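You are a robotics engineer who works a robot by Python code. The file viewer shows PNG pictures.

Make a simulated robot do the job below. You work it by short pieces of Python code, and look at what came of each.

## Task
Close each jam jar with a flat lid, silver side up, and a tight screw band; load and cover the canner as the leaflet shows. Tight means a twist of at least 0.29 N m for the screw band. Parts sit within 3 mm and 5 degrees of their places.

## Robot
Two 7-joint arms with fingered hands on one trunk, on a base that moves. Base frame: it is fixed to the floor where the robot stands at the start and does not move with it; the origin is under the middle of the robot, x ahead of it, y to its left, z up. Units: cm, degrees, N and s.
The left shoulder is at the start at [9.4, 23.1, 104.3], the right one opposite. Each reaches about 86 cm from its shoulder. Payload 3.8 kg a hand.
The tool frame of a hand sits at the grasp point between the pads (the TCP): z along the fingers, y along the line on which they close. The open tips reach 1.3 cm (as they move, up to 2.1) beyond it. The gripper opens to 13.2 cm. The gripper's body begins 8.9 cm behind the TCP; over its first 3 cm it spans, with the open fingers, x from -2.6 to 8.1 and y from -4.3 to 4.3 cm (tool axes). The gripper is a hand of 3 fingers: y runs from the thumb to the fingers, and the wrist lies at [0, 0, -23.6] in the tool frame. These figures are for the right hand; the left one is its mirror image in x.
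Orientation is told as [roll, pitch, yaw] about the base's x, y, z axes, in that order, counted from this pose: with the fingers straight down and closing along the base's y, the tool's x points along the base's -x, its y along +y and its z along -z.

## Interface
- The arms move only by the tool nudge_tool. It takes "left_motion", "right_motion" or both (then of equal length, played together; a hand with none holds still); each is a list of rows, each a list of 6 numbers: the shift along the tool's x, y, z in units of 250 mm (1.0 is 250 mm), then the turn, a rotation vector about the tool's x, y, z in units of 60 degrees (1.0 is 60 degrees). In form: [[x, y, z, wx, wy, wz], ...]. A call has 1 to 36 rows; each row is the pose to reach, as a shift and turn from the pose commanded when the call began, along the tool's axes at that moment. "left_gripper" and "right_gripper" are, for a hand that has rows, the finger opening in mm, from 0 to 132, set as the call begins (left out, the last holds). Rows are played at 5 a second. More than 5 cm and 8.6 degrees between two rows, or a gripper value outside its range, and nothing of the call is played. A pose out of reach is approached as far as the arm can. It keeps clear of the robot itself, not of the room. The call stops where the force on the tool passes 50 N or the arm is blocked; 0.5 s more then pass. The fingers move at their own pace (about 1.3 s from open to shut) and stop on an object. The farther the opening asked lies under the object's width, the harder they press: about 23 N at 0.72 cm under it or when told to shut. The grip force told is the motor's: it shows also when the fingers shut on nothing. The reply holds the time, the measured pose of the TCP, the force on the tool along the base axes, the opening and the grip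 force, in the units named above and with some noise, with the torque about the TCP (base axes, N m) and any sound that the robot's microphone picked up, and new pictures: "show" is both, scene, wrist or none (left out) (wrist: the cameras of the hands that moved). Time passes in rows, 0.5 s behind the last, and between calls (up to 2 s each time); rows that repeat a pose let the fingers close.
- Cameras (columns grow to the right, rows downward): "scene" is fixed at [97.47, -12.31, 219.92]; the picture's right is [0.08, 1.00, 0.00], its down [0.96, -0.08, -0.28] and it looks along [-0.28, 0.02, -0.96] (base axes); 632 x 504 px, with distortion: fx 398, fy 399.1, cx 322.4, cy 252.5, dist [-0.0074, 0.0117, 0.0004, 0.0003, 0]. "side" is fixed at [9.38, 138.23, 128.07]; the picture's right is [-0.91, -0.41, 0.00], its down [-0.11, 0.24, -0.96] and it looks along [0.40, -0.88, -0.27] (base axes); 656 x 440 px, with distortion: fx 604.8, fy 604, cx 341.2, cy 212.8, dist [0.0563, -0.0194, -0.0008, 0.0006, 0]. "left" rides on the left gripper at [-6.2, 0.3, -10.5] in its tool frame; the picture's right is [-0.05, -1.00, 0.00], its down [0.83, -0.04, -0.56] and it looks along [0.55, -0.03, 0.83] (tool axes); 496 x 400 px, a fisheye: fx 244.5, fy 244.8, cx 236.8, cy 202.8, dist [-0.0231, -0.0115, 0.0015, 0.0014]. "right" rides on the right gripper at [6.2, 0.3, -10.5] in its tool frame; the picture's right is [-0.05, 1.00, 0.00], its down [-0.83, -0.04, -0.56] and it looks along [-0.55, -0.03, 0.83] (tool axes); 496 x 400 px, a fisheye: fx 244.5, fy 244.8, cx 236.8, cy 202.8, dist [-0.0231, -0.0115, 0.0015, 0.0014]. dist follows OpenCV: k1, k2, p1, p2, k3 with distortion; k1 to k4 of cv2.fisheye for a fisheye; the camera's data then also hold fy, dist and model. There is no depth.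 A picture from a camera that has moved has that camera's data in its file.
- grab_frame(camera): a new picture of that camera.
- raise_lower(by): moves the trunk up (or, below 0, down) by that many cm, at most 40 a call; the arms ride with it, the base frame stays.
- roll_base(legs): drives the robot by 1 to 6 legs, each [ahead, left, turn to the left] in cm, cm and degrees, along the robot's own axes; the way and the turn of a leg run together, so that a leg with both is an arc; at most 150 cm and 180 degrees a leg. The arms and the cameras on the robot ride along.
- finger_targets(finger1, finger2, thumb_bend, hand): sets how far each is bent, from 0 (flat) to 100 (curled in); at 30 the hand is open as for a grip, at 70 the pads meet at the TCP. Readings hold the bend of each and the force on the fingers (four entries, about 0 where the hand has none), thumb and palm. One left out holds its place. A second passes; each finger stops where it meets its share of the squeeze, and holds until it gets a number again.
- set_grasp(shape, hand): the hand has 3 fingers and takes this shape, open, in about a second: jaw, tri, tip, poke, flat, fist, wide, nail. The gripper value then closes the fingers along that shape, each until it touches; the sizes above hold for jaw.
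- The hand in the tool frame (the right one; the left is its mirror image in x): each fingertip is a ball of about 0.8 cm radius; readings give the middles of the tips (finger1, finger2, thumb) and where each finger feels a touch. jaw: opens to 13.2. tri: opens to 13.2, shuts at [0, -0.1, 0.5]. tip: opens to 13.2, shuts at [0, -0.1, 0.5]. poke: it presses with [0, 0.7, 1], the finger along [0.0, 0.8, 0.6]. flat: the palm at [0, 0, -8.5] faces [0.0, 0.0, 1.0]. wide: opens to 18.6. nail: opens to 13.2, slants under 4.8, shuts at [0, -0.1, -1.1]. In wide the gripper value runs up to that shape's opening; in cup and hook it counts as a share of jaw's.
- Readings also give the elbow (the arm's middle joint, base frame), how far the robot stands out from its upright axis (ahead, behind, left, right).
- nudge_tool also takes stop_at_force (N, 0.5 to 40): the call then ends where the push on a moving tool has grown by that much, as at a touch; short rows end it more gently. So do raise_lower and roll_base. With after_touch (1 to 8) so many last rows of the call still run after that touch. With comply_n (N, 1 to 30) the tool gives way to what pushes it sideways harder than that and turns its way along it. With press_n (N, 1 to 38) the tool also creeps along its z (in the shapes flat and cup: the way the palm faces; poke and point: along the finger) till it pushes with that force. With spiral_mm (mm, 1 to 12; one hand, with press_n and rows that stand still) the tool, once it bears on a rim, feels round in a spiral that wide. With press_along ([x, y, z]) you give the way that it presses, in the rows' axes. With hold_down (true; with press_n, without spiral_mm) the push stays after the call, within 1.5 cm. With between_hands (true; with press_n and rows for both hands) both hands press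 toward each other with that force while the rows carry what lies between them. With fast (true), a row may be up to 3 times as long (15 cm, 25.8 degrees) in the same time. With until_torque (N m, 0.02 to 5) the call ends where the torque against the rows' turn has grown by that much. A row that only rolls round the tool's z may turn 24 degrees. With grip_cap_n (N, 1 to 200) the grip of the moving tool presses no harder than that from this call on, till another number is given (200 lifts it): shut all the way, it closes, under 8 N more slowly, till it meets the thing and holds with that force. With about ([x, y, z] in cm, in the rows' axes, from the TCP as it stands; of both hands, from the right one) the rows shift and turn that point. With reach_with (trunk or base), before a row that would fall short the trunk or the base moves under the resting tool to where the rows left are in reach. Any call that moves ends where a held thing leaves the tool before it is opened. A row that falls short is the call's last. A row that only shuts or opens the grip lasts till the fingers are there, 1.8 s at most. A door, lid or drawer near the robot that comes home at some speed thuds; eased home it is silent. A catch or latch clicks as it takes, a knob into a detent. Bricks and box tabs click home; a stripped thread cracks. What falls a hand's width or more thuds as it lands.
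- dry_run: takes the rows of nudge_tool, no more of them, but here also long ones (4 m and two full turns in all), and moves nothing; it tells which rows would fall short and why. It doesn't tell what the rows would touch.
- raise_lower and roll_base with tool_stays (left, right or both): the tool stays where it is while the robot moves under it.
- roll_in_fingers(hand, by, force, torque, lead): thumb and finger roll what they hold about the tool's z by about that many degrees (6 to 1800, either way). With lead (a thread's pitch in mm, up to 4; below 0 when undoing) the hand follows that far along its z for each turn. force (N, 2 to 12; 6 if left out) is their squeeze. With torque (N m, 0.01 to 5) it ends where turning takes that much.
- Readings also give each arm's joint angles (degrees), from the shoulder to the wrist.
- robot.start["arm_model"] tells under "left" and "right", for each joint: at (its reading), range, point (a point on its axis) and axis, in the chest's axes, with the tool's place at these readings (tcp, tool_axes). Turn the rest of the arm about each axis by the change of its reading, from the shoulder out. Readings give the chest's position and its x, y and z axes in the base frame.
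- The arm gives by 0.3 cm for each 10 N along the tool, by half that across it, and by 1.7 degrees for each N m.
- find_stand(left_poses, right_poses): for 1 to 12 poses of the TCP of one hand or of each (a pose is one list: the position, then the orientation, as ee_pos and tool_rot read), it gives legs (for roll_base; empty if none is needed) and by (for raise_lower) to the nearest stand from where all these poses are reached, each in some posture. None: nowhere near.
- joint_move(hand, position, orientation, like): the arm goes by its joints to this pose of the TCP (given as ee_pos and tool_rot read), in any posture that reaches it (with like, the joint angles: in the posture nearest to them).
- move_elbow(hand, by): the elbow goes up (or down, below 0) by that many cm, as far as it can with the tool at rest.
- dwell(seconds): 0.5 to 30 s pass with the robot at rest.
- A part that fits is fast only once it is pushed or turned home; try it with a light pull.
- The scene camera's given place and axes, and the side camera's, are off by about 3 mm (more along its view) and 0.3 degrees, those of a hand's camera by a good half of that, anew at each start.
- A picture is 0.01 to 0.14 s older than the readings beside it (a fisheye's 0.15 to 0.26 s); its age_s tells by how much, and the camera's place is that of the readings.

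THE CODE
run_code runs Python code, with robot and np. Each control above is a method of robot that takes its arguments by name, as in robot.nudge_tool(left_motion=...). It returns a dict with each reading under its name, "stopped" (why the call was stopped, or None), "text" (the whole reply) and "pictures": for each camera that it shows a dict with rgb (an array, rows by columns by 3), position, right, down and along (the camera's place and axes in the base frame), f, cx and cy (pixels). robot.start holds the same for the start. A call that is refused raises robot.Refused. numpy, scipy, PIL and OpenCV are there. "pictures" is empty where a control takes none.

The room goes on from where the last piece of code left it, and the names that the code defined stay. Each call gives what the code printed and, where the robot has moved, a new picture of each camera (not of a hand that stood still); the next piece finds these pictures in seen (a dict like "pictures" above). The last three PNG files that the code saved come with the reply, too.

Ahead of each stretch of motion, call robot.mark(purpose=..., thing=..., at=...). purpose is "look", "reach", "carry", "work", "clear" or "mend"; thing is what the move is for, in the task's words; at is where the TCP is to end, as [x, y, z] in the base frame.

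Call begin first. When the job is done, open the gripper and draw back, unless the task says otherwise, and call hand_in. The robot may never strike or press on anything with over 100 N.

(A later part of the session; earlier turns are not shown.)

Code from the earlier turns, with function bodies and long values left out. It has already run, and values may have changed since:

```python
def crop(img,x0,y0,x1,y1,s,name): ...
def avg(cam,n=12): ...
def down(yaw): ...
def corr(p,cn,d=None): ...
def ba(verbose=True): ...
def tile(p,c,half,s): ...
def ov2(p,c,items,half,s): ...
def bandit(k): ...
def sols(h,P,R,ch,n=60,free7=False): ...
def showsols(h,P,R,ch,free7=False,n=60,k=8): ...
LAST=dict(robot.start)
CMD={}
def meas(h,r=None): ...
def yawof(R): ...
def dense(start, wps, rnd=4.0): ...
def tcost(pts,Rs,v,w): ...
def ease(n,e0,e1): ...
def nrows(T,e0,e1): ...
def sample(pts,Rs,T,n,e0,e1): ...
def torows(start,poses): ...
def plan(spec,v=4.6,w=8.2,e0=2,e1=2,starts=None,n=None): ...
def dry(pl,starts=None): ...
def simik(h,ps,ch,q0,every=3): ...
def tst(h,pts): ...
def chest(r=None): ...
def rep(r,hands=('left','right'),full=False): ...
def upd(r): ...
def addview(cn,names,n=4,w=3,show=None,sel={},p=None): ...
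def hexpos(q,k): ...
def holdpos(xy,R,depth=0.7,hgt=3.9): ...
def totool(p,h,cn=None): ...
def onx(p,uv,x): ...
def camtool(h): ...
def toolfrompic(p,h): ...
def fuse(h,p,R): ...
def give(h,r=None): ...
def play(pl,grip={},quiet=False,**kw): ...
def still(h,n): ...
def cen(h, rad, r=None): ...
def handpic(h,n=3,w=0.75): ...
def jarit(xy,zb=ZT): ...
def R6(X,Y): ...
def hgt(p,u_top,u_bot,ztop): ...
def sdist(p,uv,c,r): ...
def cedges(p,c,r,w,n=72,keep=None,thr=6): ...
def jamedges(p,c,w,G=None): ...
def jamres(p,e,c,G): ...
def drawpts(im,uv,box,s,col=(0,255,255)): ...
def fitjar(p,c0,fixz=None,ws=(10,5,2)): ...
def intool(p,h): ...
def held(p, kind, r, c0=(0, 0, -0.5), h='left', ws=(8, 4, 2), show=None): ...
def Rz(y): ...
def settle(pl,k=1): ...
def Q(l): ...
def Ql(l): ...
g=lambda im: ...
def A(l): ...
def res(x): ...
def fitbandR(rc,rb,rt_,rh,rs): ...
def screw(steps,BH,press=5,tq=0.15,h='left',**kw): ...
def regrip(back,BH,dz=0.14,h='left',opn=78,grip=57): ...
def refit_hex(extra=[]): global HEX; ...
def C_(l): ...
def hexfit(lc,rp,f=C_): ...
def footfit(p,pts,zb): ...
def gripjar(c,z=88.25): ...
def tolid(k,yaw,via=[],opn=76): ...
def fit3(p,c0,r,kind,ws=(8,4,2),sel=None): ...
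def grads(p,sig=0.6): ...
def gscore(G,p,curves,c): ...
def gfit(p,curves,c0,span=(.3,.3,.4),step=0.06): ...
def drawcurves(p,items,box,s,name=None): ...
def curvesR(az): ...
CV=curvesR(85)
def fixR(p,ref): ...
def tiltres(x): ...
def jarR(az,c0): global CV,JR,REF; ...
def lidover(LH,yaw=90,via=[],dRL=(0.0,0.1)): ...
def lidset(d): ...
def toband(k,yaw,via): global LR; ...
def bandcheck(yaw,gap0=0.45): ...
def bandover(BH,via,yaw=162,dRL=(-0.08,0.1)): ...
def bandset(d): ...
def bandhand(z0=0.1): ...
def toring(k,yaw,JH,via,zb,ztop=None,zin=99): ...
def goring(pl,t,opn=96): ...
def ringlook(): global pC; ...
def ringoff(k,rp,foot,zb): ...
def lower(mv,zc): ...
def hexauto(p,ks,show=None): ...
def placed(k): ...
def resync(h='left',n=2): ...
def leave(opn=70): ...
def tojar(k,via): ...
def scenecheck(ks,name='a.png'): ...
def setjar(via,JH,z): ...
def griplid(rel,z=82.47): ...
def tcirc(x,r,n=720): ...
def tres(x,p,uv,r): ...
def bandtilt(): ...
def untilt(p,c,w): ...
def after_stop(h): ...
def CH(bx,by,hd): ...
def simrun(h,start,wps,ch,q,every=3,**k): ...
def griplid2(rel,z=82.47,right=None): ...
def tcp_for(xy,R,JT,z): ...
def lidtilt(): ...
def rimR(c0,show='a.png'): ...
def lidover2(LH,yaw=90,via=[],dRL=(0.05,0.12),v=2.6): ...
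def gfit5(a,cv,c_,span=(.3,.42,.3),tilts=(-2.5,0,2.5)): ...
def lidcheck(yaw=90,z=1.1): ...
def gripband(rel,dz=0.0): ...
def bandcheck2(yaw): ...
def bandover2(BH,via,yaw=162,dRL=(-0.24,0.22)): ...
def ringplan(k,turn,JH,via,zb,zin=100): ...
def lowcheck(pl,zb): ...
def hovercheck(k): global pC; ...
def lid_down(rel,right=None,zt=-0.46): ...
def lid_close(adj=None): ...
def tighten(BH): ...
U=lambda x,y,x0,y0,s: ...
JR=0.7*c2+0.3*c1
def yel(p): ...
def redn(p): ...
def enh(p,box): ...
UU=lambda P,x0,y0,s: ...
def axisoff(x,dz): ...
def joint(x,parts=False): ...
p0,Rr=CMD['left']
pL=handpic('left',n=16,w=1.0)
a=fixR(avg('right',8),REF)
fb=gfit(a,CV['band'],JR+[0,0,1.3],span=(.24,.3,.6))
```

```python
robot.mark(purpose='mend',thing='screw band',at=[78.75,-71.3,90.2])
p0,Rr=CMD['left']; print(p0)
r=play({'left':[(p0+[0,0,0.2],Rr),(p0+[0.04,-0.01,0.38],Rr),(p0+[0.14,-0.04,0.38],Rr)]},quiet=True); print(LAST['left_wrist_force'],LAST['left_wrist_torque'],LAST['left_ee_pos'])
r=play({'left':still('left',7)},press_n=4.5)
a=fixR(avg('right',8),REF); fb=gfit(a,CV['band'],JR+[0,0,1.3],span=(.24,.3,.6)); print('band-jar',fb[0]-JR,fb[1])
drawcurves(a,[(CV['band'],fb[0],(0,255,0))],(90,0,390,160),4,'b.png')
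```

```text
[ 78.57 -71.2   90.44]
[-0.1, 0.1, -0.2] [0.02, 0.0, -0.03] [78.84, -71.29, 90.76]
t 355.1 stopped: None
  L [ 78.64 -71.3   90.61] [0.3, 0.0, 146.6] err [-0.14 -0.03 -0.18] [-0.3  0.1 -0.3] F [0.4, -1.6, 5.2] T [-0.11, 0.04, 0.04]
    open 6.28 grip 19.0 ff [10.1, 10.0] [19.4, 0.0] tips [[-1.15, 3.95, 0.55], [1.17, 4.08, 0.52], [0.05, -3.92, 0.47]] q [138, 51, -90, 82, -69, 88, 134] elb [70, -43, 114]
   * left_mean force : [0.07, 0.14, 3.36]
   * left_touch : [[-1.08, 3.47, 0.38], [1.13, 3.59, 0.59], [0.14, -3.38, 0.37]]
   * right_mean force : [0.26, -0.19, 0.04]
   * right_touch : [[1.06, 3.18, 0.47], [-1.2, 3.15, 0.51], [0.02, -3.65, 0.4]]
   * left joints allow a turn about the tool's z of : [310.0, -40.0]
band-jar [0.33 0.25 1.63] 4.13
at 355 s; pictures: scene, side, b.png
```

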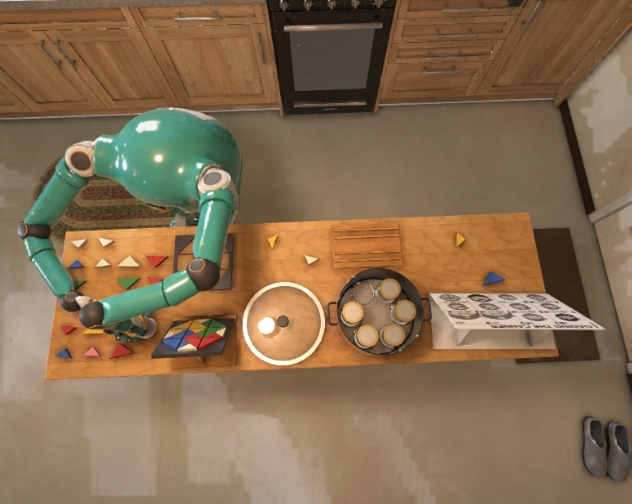

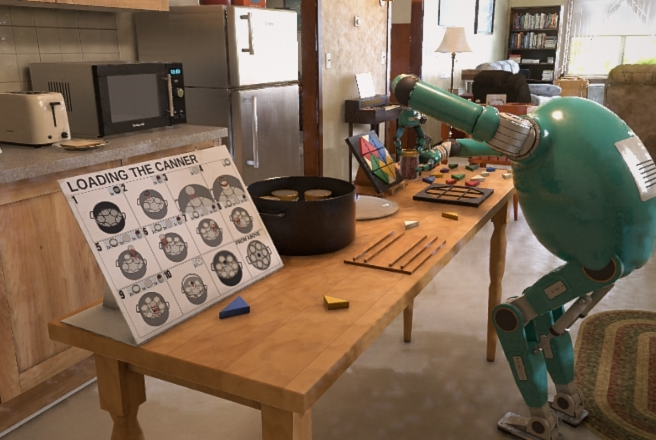

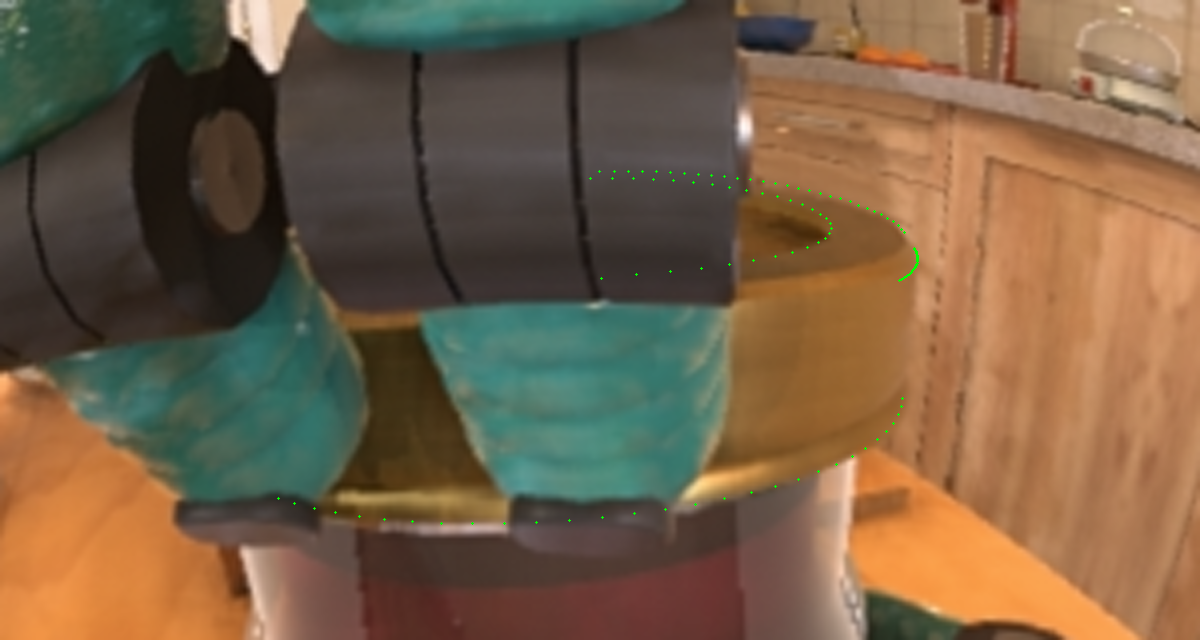

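```python
print(CMD['left'][0], yawof(CMD['left'][1]) if True else '')
print(LAST['text'][:1500])
a=fixR(avg('right',16),REF)
crop(enh(a,(140,20,340,145)),140,20,340,145,7,'r.png')
crop(g(handpic('left',n=16,w=1.0)['rgb']),165,160,305,250,10,'l.png')
```

```text
[ 78.63 -71.28  90.45] 146.89157718016017
time_s: 355.1
left_ee_pos: [78.64, -71.3, 90.61]
left_tool_rot: [0.3, 0.0, 146.6]
left_wrist_force: [0.4, -1.6, 5.2]
left_mean force: [0.07, 0.14, 3.36]
left_wrist_torque: [-0.11, 0.04, 0.04]
left_opening: 6.28
left_finger_force: 19.0
left_shape: jaw
left_bend: [51.0, 50.0, 51.0]
left_finger forces: [10.1, 10.0, 0.0, 0.0, 19.4, 0.0]
left_fingertips: [[-1.15, 3.95, 0.55], [1.17, 4.08, 0.52], [0.05, -3.92, 0.47]]
left_touch: [[-1.08, 3.47, 0.38], [1.13, 3.59, 0.59], [0.14, -3.38, 0.37]]
left_joint angles: [137.5, 51.2, -90.5, 81.6, -69.0, 88.3, 134.5]
left_elbow: [69.77, -42.81, 113.99]
right_ee_pos: [78.71, -71.99, 84.06]
right_tool_rot: [0.9, 78.2, -114.0]
right_wrist_force: [-0.3, 0.3, -0.7]
right_mean force: [0.26, -0.19, 0.04]
right_wrist_torque: [-0.03, -0.02, 0.04]
right_opening: 6.29
right_finger_force: 17.7
right_shape: jaw
right_bend: [52.0, 52.0, 50.0]
right_finger forces: [8.8, 9.2, 0.1, 0.1, 17.6, 0.0]
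right_fingertips: [[1.25, 3.89, 0.49], [-1.22, 3.79, 0.44], [0.06, -4.2, 0.39]]
right_touch: [[1.06, 3.18, 0.47], [-1.2, 3.15, 0.51], [0.02, -3.65, 0.4]]
right_joint angles: [84.8, 49.7, -54.7, 90.8, 134.3, -31.6, 21.3]
right_elbow: [43.24, -108.32, 89.67]
left joints allow a turn about the tool's z of: [310.0, -40.0]
trunk travel left (down, up): [-31.9, 16.3]
robot x, y, heading: [22.2, -59.9, -19.5]
stands out: [63.6, 28.5, 39.2, 46.0]
chest position: [27.27, -61.51, 101.85]
chest axes: [[0.8047, -0.2858, -0.5204], [0.3347, 0.9423, 0.0], [0.4904, -0.1742, 0.8539]]
at 355 s; pictures: r.png, l.png
```

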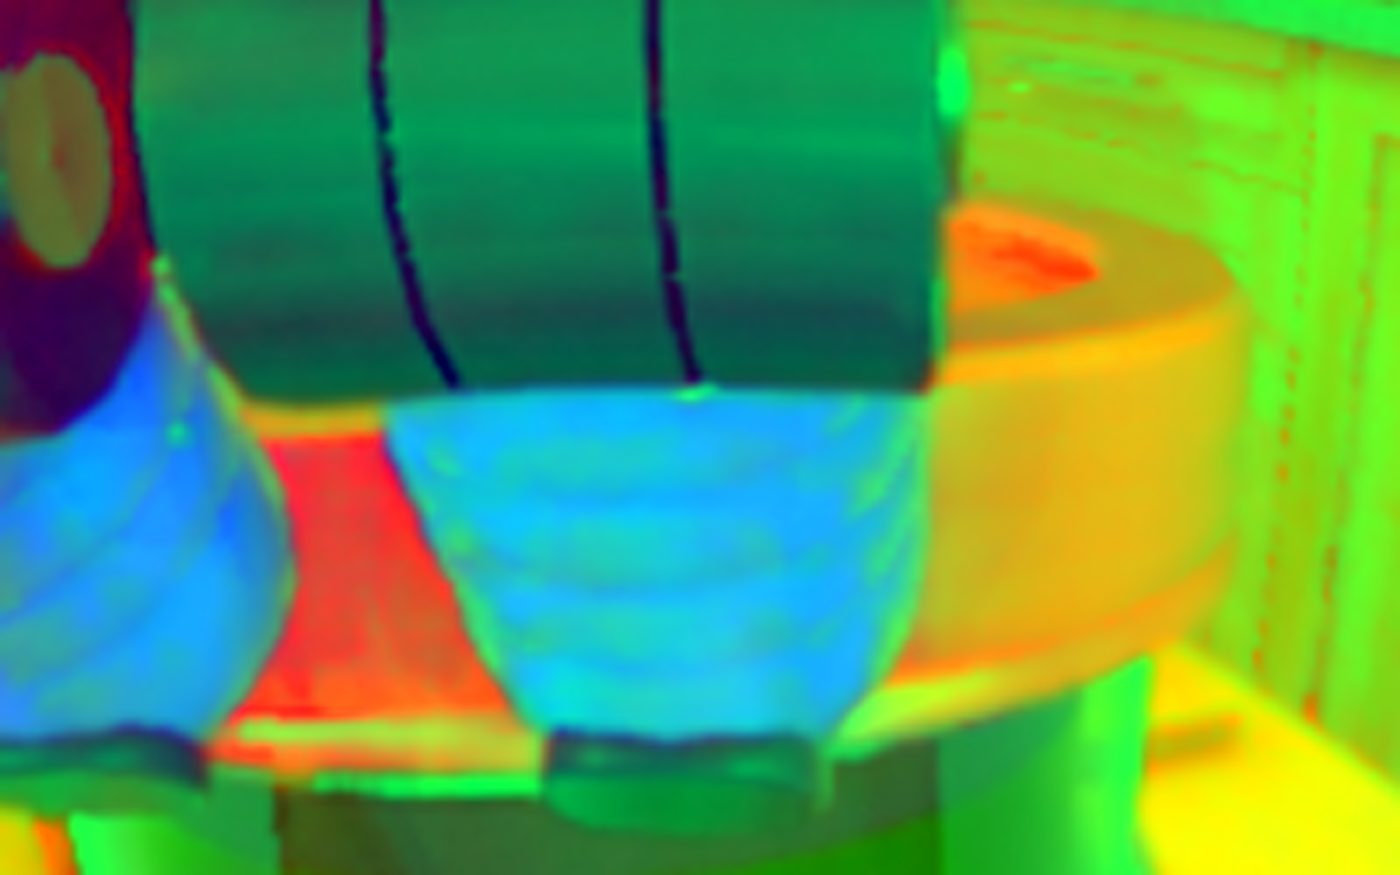

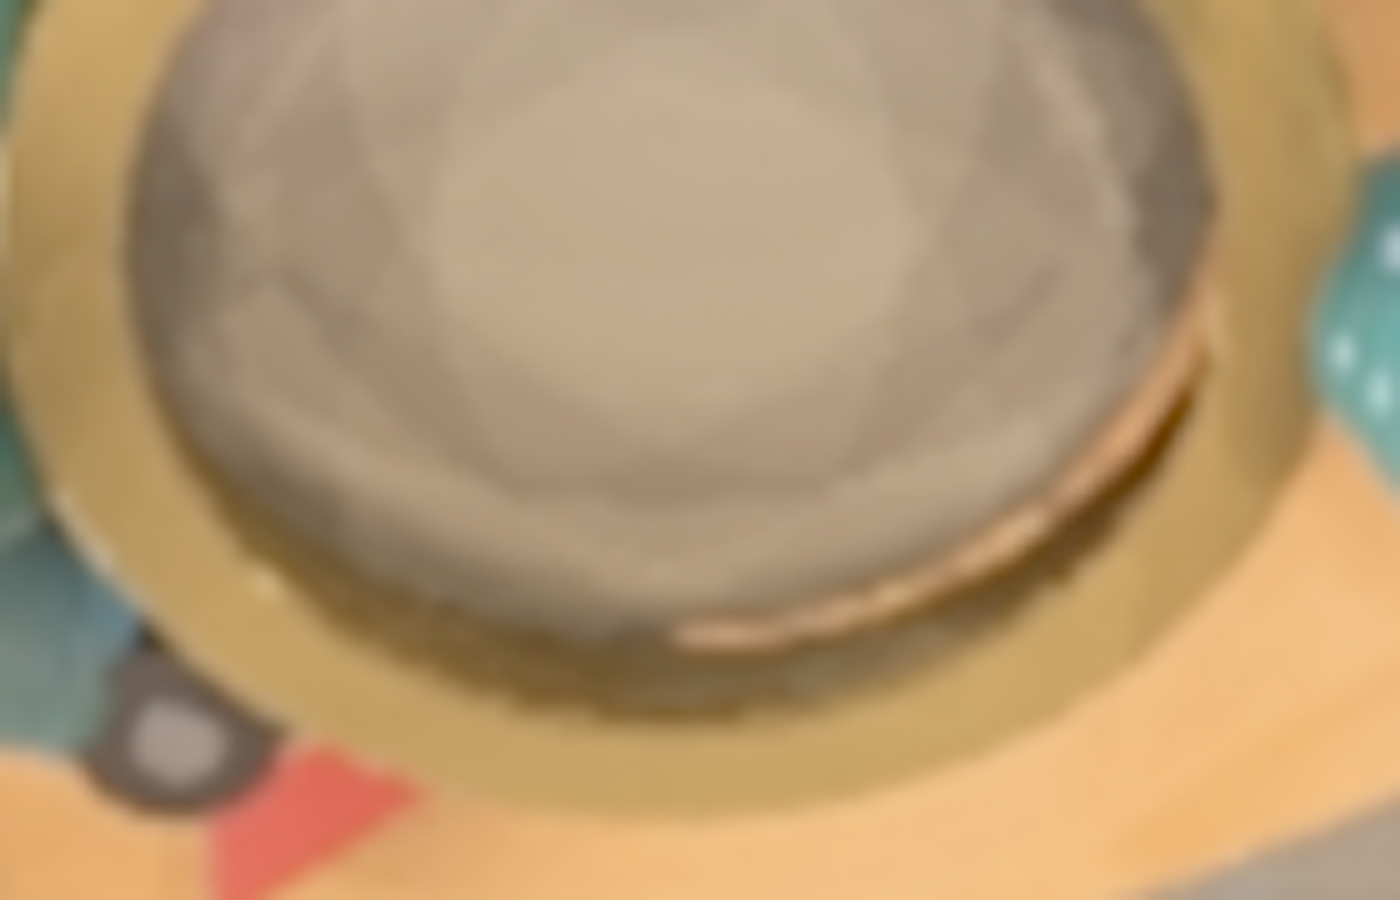

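```python
p0,Rr=CMD['left']
robot.mark(purpose='mend',thing='screw band',at=[float(p0[0]-0.06),float(p0[1]-0.10),90.2])
r=play({'left':[(p0+[0,0,0.3],Rr),(p0+[-0.06,-0.10,0.3],Rr),(p0+[-0.06,-0.10,0.2],Rr)]})
crop(g(handpic('left',n=16,w=1.0)['rgb']),165,160,305,250,10,'l.png')
r=play({'left':still('left',7)},press_n=4.5)
a=fixR(avg('right',16),REF)
crop(enh(a,(140,20,340,145)),140,20,340,145,7,'r.png')
crop(g(handpic('left',n=16,w=1.0)['rgb']),165,160,305,250,10,'l2.png')
```

```text
t 356.0 stopped: None
  L [ 78.64 -71.34  90.65] [0.0, -0.1, 146.6] err [ 0.07  0.04 -0.  ] [ 0.   0.  -0.3] F [-0.2, 0.3, 2.2] T [0.0, -0.02, 0.0]
    open 6.28 grip 19.0 ff [10.2, 9.9] [19.4, 0.1] tips [[-1.15, 3.95, 0.55], [1.17, 4.08, 0.52], [0.05, -3.92, 0.47]] q [138, 51, -91, 81, -69, 89, 134] elb [70, -43, 114]
   * left_touch : [[-1.05, 3.47, 0.41], [1.13, 3.64, 0.51], [0.12, -3.45, 0.35]]
   * right_touch : [[1.0, 3.25, 0.51], [-1.18, 3.14, 0.48], [0.02, -3.51, 0.44]]
   * left joints allow a turn about the tool's z of : [310.0, -40.0]
t 357.6 stopped: None
  L [ 78.63 -71.35  90.62] [0.2, -0.1, 146.7] err [0.02 0.01 0.  ] [-0.2  0.1 -0.2] F [0.6, 0.9, 3.8] T [-0.06, 0.0, 0.03]
    open 6.29 grip 18.9 ff [9.9, 9.7] [19.6, 0.0] tips [[-1.15, 3.95, 0.55], [1.17, 4.08, 0.52], [0.05, -3.92, 0.47]] q [138, 51, -90, 81, -69, 88, 134] elb [70, -43, 114]
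   * left_mean force : [0.36, 0.43, 3.72]
   * left_touch : [[-0.97, 3.48, 0.43], [1.14, 3.6, 0.54], [0.07, -3.39, 0.4]]
   * right_mean force : [-0.03, -0.02, -0.04]
   * right_touch : [[1.03, 3.19, 0.47], [-1.2, 3.17, 0.51], [0.0, -3.68, 0.4]]
   * left joints allow a turn about the tool's z of : [310.0, -40.0]
at 358 s; pictures: scene, side, l.png, r.png, l2.png
```

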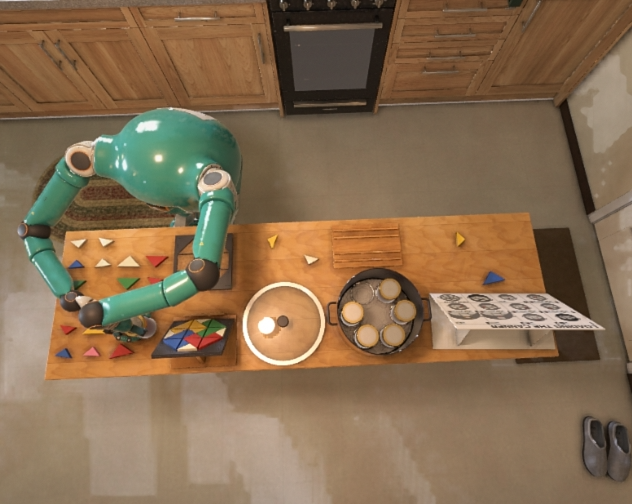

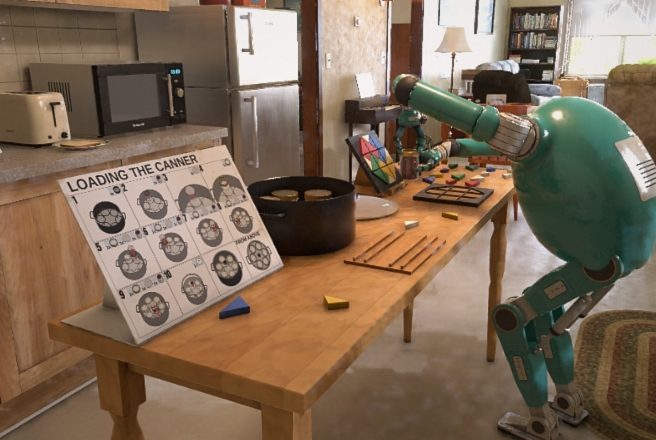

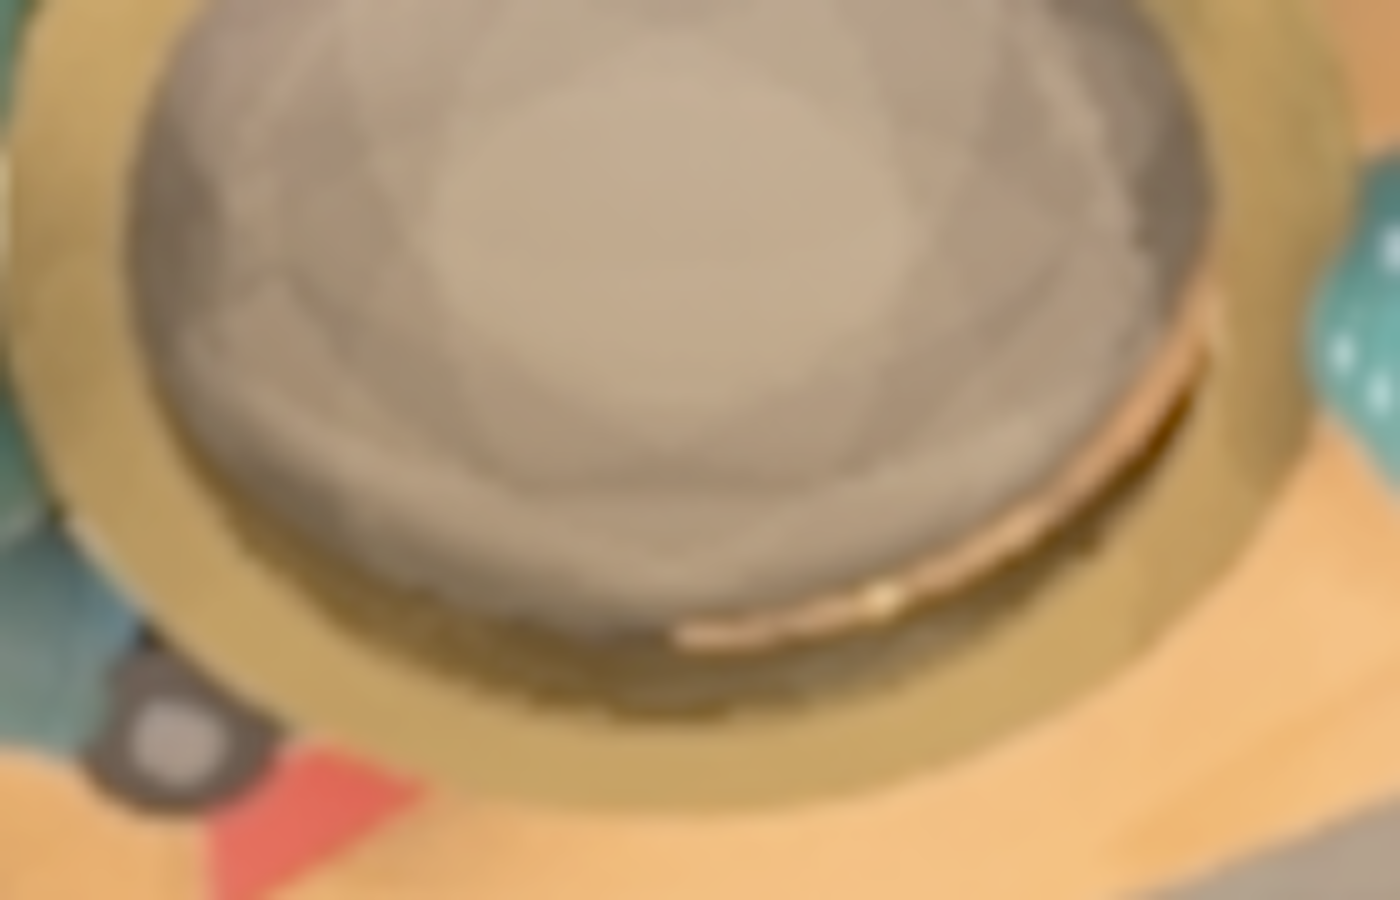

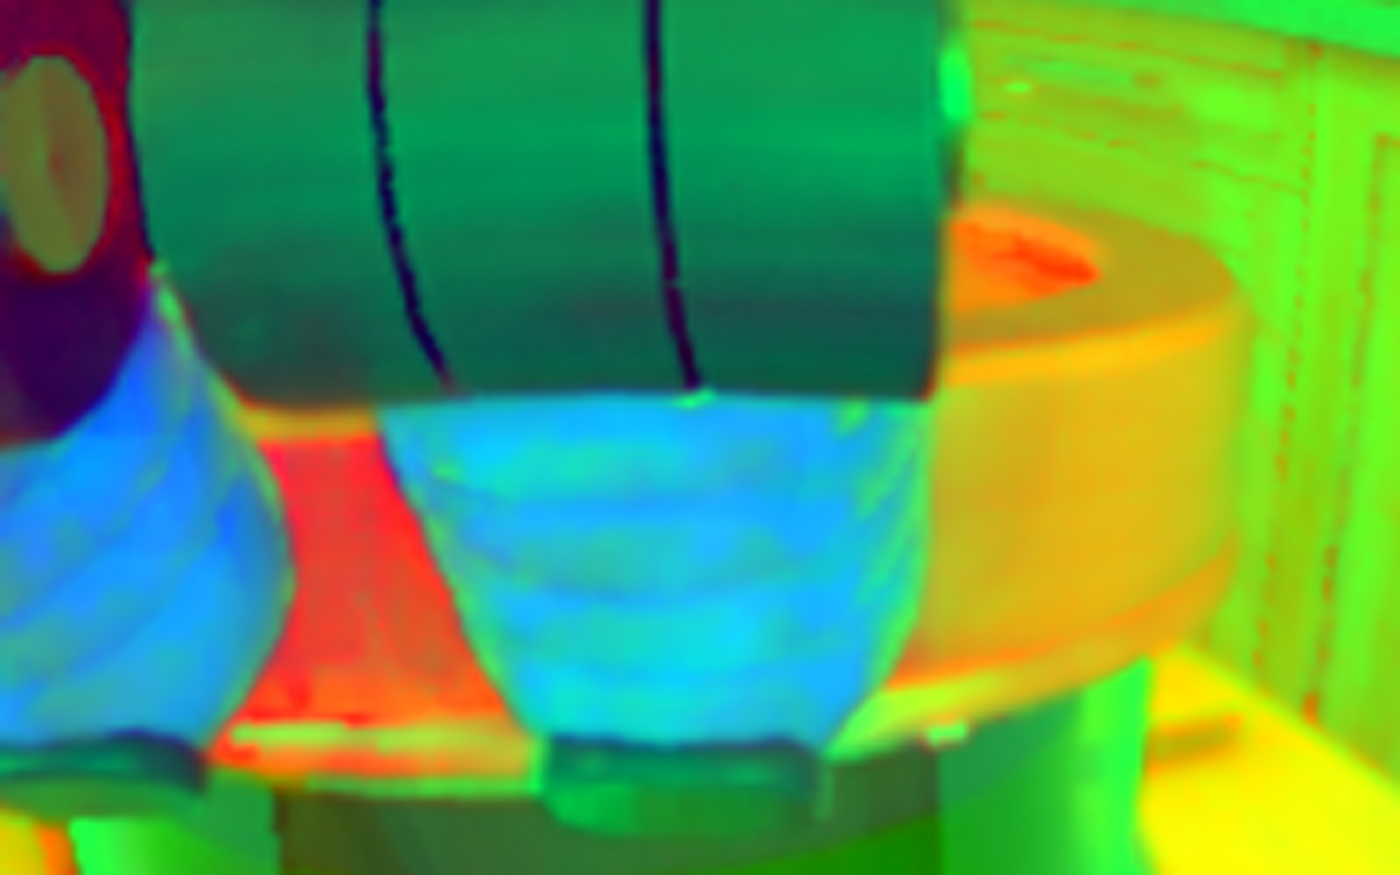

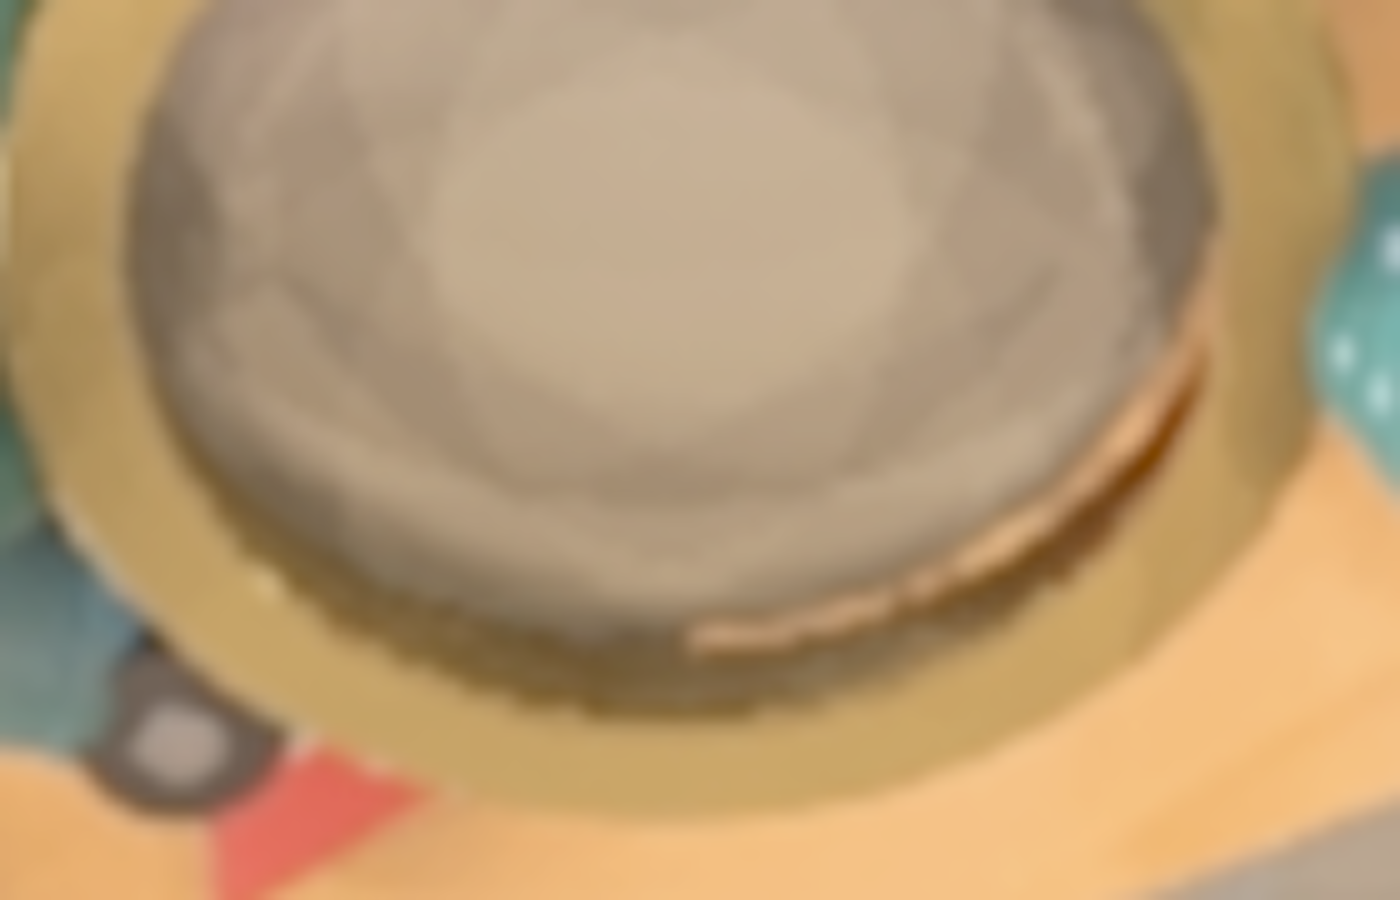

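```python
Rr=down(146.7)
t=np.array([78.59,-71.43])
robot.mark(purpose='mend',thing='screw band',at=[78.59,-71.43,90.2])
p0=CMD['left'][0]; print(p0)
r=play({'left':[(np.r_[p0[:2],91.0],Rr),(np.r_[t,91.0],Rr),(np.r_[t,90.85],Rr),(np.r_[t,90.85],Rr)]})
a=fixR(avg('right',16),REF)
crop(enh(a,(140,20,340,145)),140,20,340,145,7,'r.png')
crop(g(handpic('left',n=16,w=1.0)['rgb']),165,160,305,250,10,'l2.png')
```

```text
[ 78.62 -71.36  90.51]
t 358.5 stopped: None
  L [ 78.62 -71.46  90.82] [0.0, -0.4, 146.6] err [ 0.03 -0.03 -0.03] [ 0.2  0.3 -0.1] F [0.0, 0.3, -0.3] T [0.02, -0.03, 0.0]
    open 6.29 grip 19.2 ff [10.3, 9.8] [19.2, 0.1] tips [[-1.15, 3.95, 0.55], [1.17, 4.08, 0.52], [0.05, -3.92, 0.47]] q [138, 51, -90, 81, -69, 89, 135] elb [70, -43, 114]
   * left_touch : [[-0.91, 3.48, 0.4], [1.13, 3.63, 0.51], [0.13, -3.4, 0.38]]
   * right_touch : [[1.13, 3.19, 0.47], [-1.22, 3.21, 0.46], [0.09, -3.55, 0.41]]
   * left joints allow a turn about the tool's z of : [310.0, -40.0]
at 359 s; pictures: scene, side, r.png, l2.png
```

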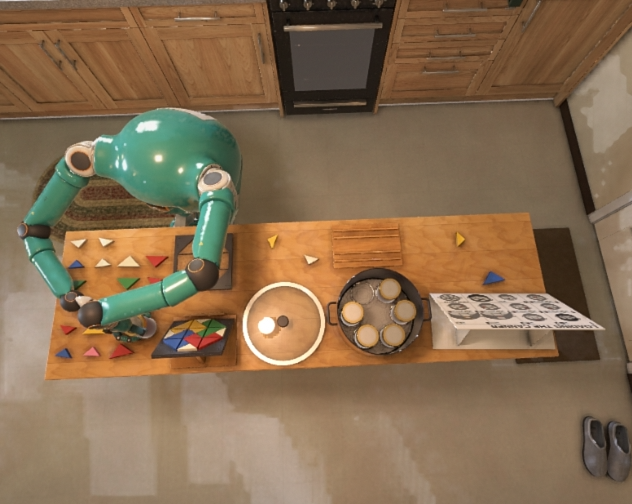

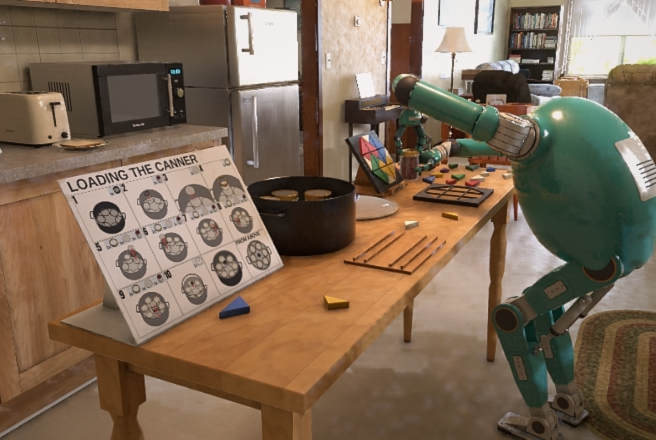

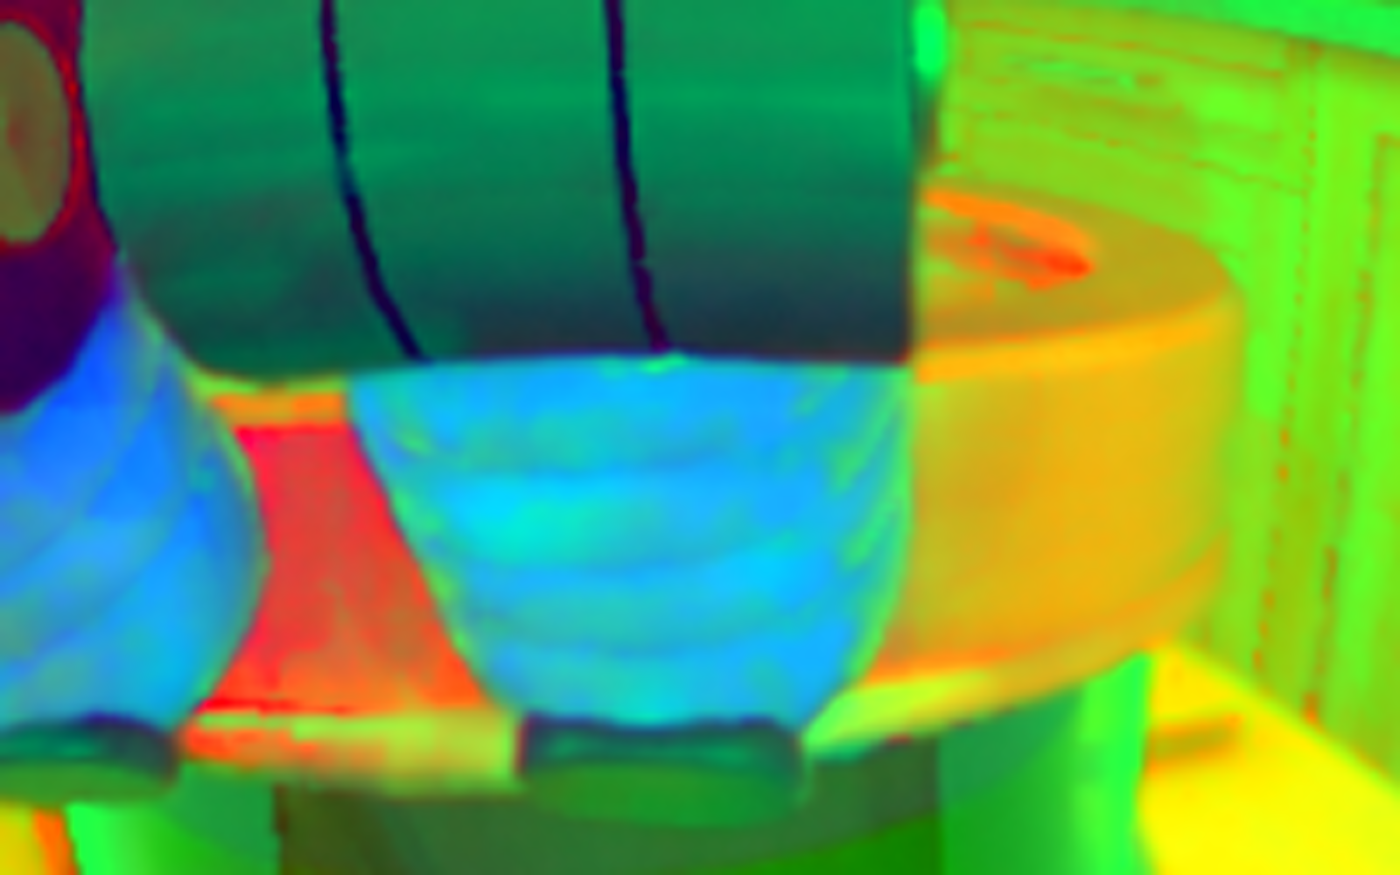

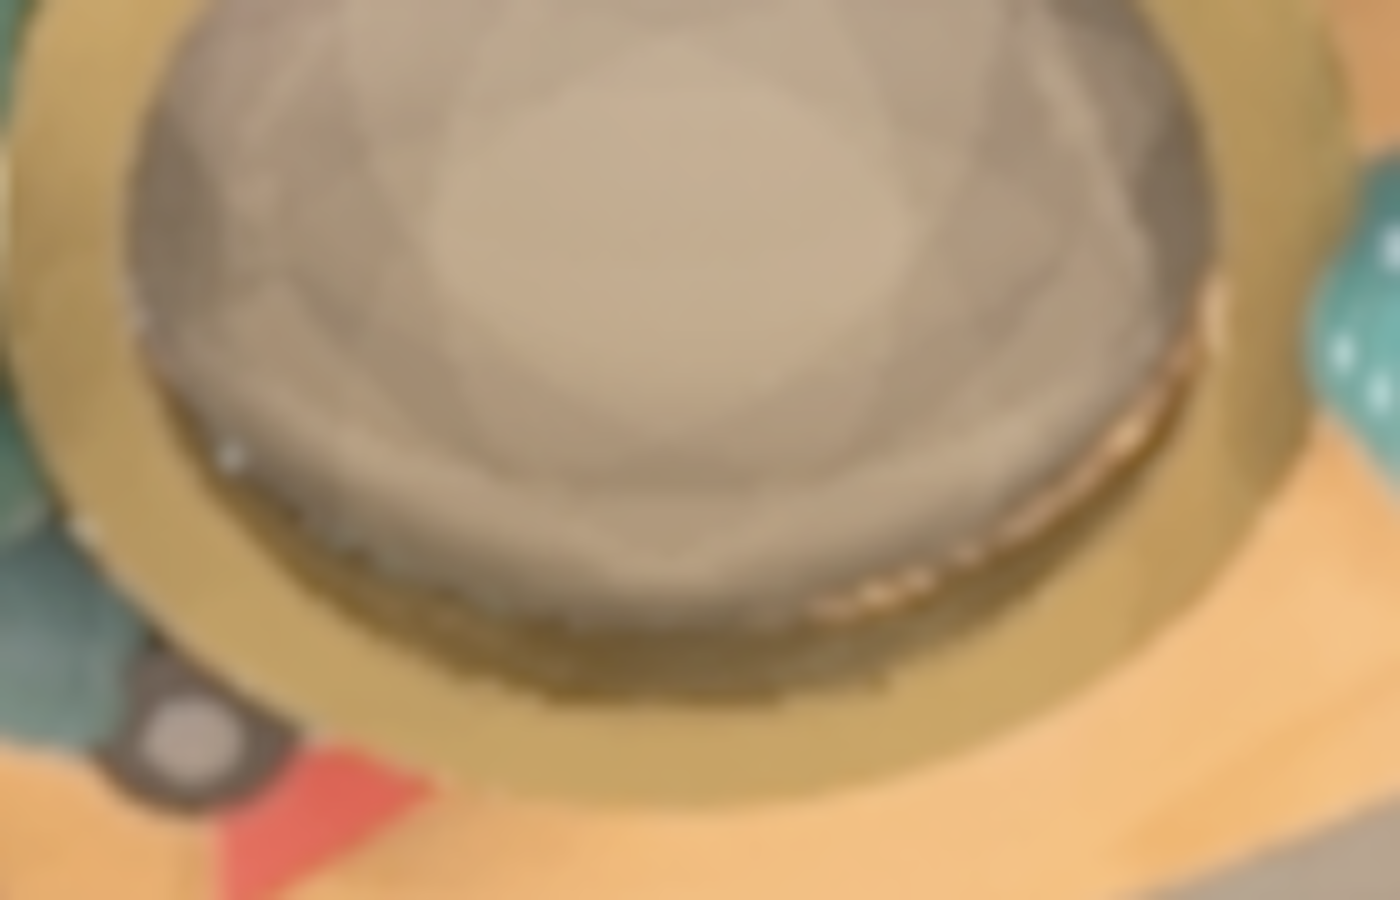

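```python
robot.mark(purpose='work',thing='screw band',at=[78.6,-71.44,90.2])
r=play({'left':still('left',7)},press_n=4.5)
a=fixR(avg('right',16),REF)
crop(enh(a,(140,20,340,145)),140,20,340,145,7,'r.png')
crop(g(handpic('left',n=16,w=1.0)['rgb']),165,160,305,250,10,'l2.png')
```

```text
t 360.1 stopped: None
  L [ 78.63 -71.52  90.  ] [-0.1, 0.0, 146.7] err [ 0.02 -0.07 -0.84] [ 0.1 -0.1  0. ] F [-1.6, 0.3, 5.3] T [0.02, -0.1, -0.02]
    open 6.31 grip 19.3 ff [11.0, 9.5] [18.4, 0.0] tips [[-1.15, 3.95, 0.55], [1.17, 4.08, 0.52], [0.05, -3.92, 0.47]] q [137, 51, -91, 82, -70, 88, 135] elb [70, -43, 114]
   * left_mean force : [-0.72, -0.03, 2.18]
   * left_touch : [[-0.92, 3.46, 0.4], [1.11, 3.61, 0.54], [0.1, -3.4, 0.33]]
   * right_mean force : [0.33, 0.33, 0.05]
   * right_touch : [[1.14, 3.21, 0.49], [-1.17, 3.2, 0.44], [0.0, -3.61, 0.44]]
   * left joints allow a turn about the tool's z of : [310.0, -40.0]
at 360 s; pictures: scene, left, side, r.png, l2.png
```

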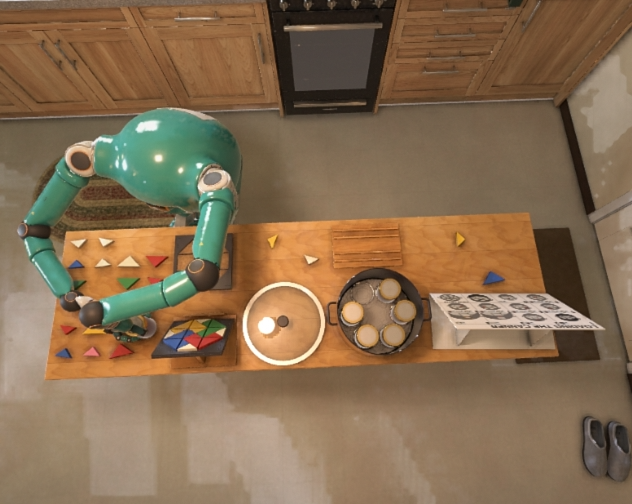

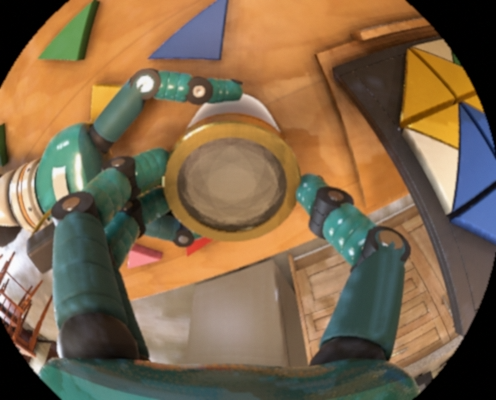

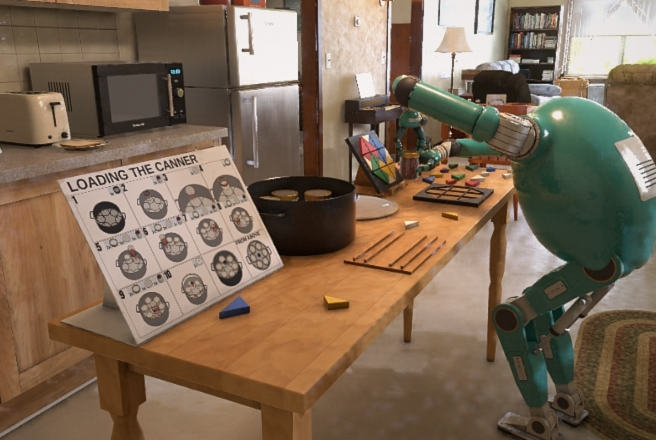

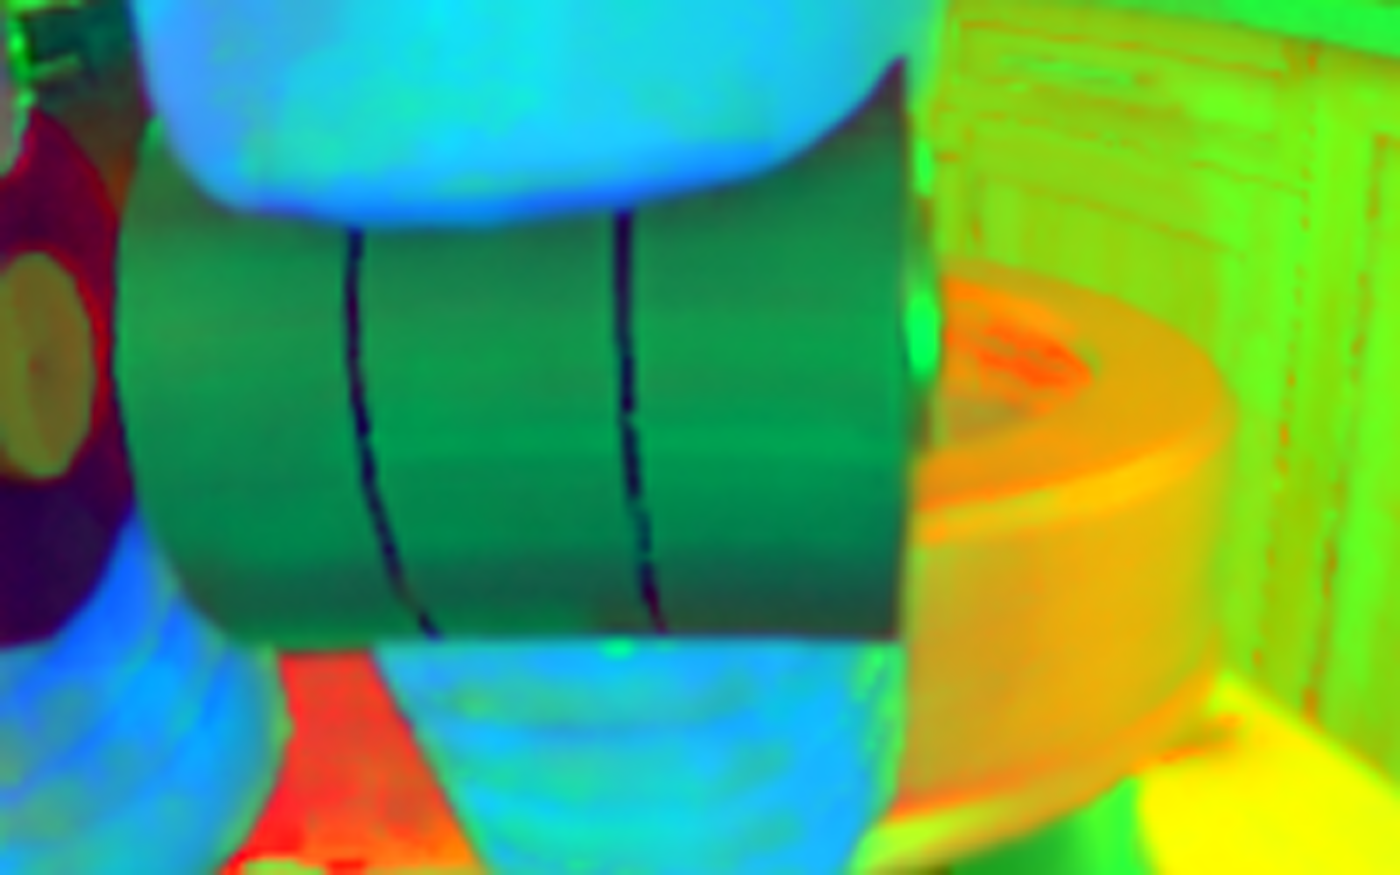

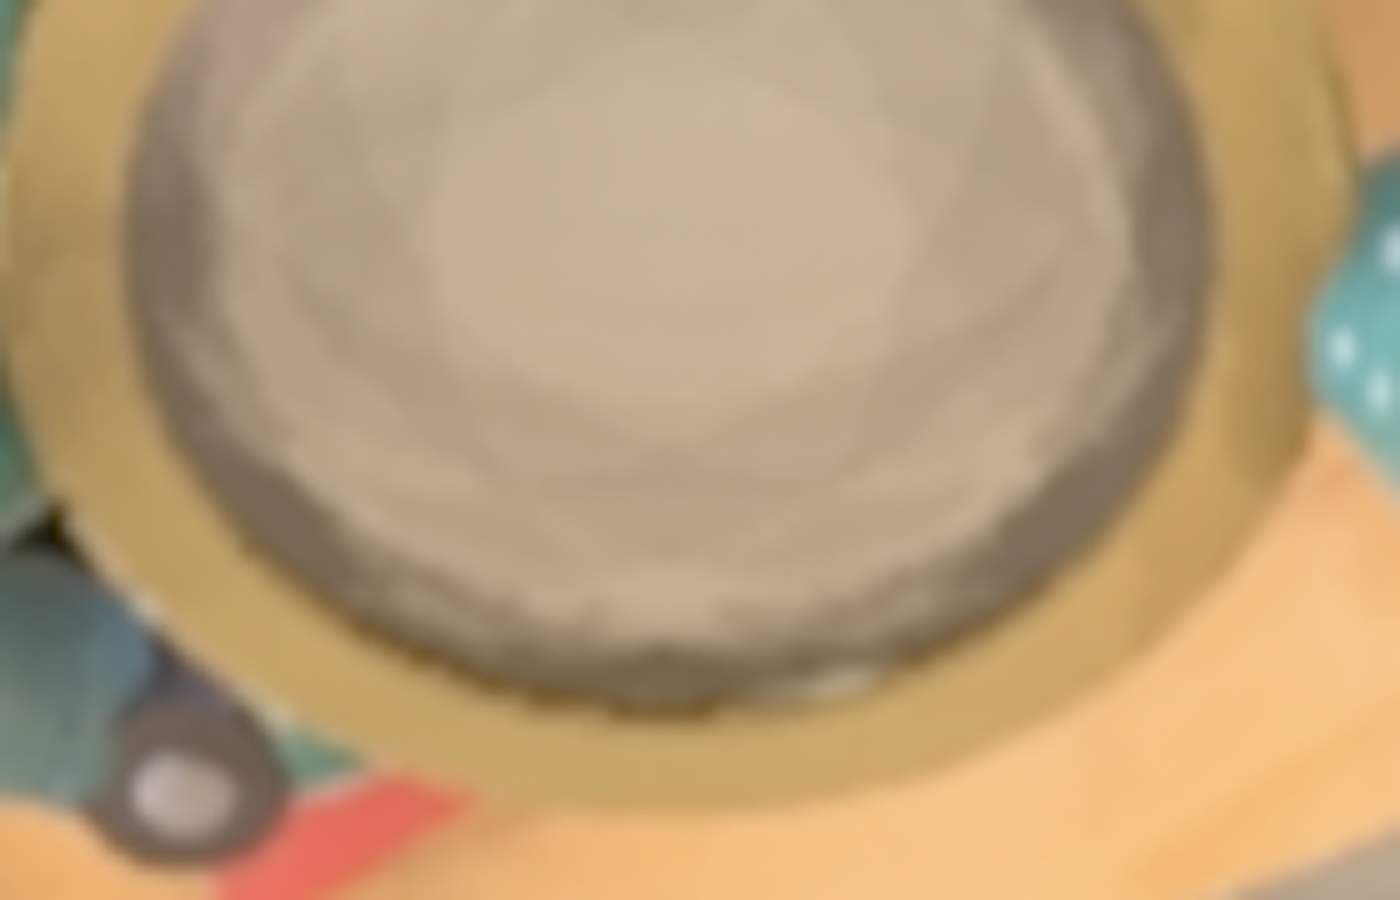

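```python
BH=bandhand(); 
robot.mark(purpose='work',thing='screw band',at=[78.62,-71.5,89.5])
r=screw([8,16]+[20]*13+[8,3],BH,press=5,tq=0.25)
a=fixR(handpic('right'),REF); fb=gfit(a,CV['band'],JR+[0,0,0.6],span=(.24,.3,.6)); print('band-jar',fb[0]-JR,fb[1])
drawcurves(a,[(CV['band'],fb[0],(0,255,0))],(90,0,390,200),4,'b.png')
print(CMD['left'][0],yawof(CMD['left'][1]))
```

```text
band in hand (array([-0.02,  0.07,  0.07]), np.float64(5.87))
turned 294.8
t 364.1 stopped: None
  L [ 78.46 -71.67  89.69] [-0.1, 0.2, -148.1] err [-0.11 -0.13  0.14] [ 0.2 -0.1  0.2] F [-0.7, -1.4, 4.5] T [0.14, 0.05, 0.05]
    open 6.31 grip 19.4 ff [11.2, 9.6] [19.4, 0.0] tips [[-1.15, 3.95, 0.55], [1.22, 4.06, 0.53], [0.05, -3.92, 0.47]] q [123, 48, -67, 82, -84, 101, -156] elb [72, -43, 108]
  R [ 78.74 -71.94  84.06] [0.9, 78.2, -114.1] err [0.02 0.04 0.  ] [ 0.  -0.1 -0.1] F [2.2, 1.9, 0.3] T [0.0, -0.04, -0.03]
    open 6.26 grip 18.6 ff [8.7, 9.1] [17.2, 0.0] tips [[1.2, 3.68, 0.51], [-1.22, 3.79, 0.44], [-0.03, -4.34, 0.41]] q [85, 50, -55, 91, 134, -31, 21] elb [43, -108, 90]
   * left_touch : [[-1.05, 3.52, 0.34], [1.14, 3.6, 0.46], [0.09, -3.39, 0.44]]
   * right_touch : [[1.06, 3.19, 0.54], [-1.25, 3.21, 0.45], [-0.02, -3.73, 0.43]]
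   * left joints allow a turn about the tool's z of : [10.0, -330.0]
[]
band-jar [0.1  0.11 0.49] 4.64
[ 78.57 -71.54  89.55] -148.30799654961112
at 364 s; pictures: scene, left, side, a.png, b.png
```

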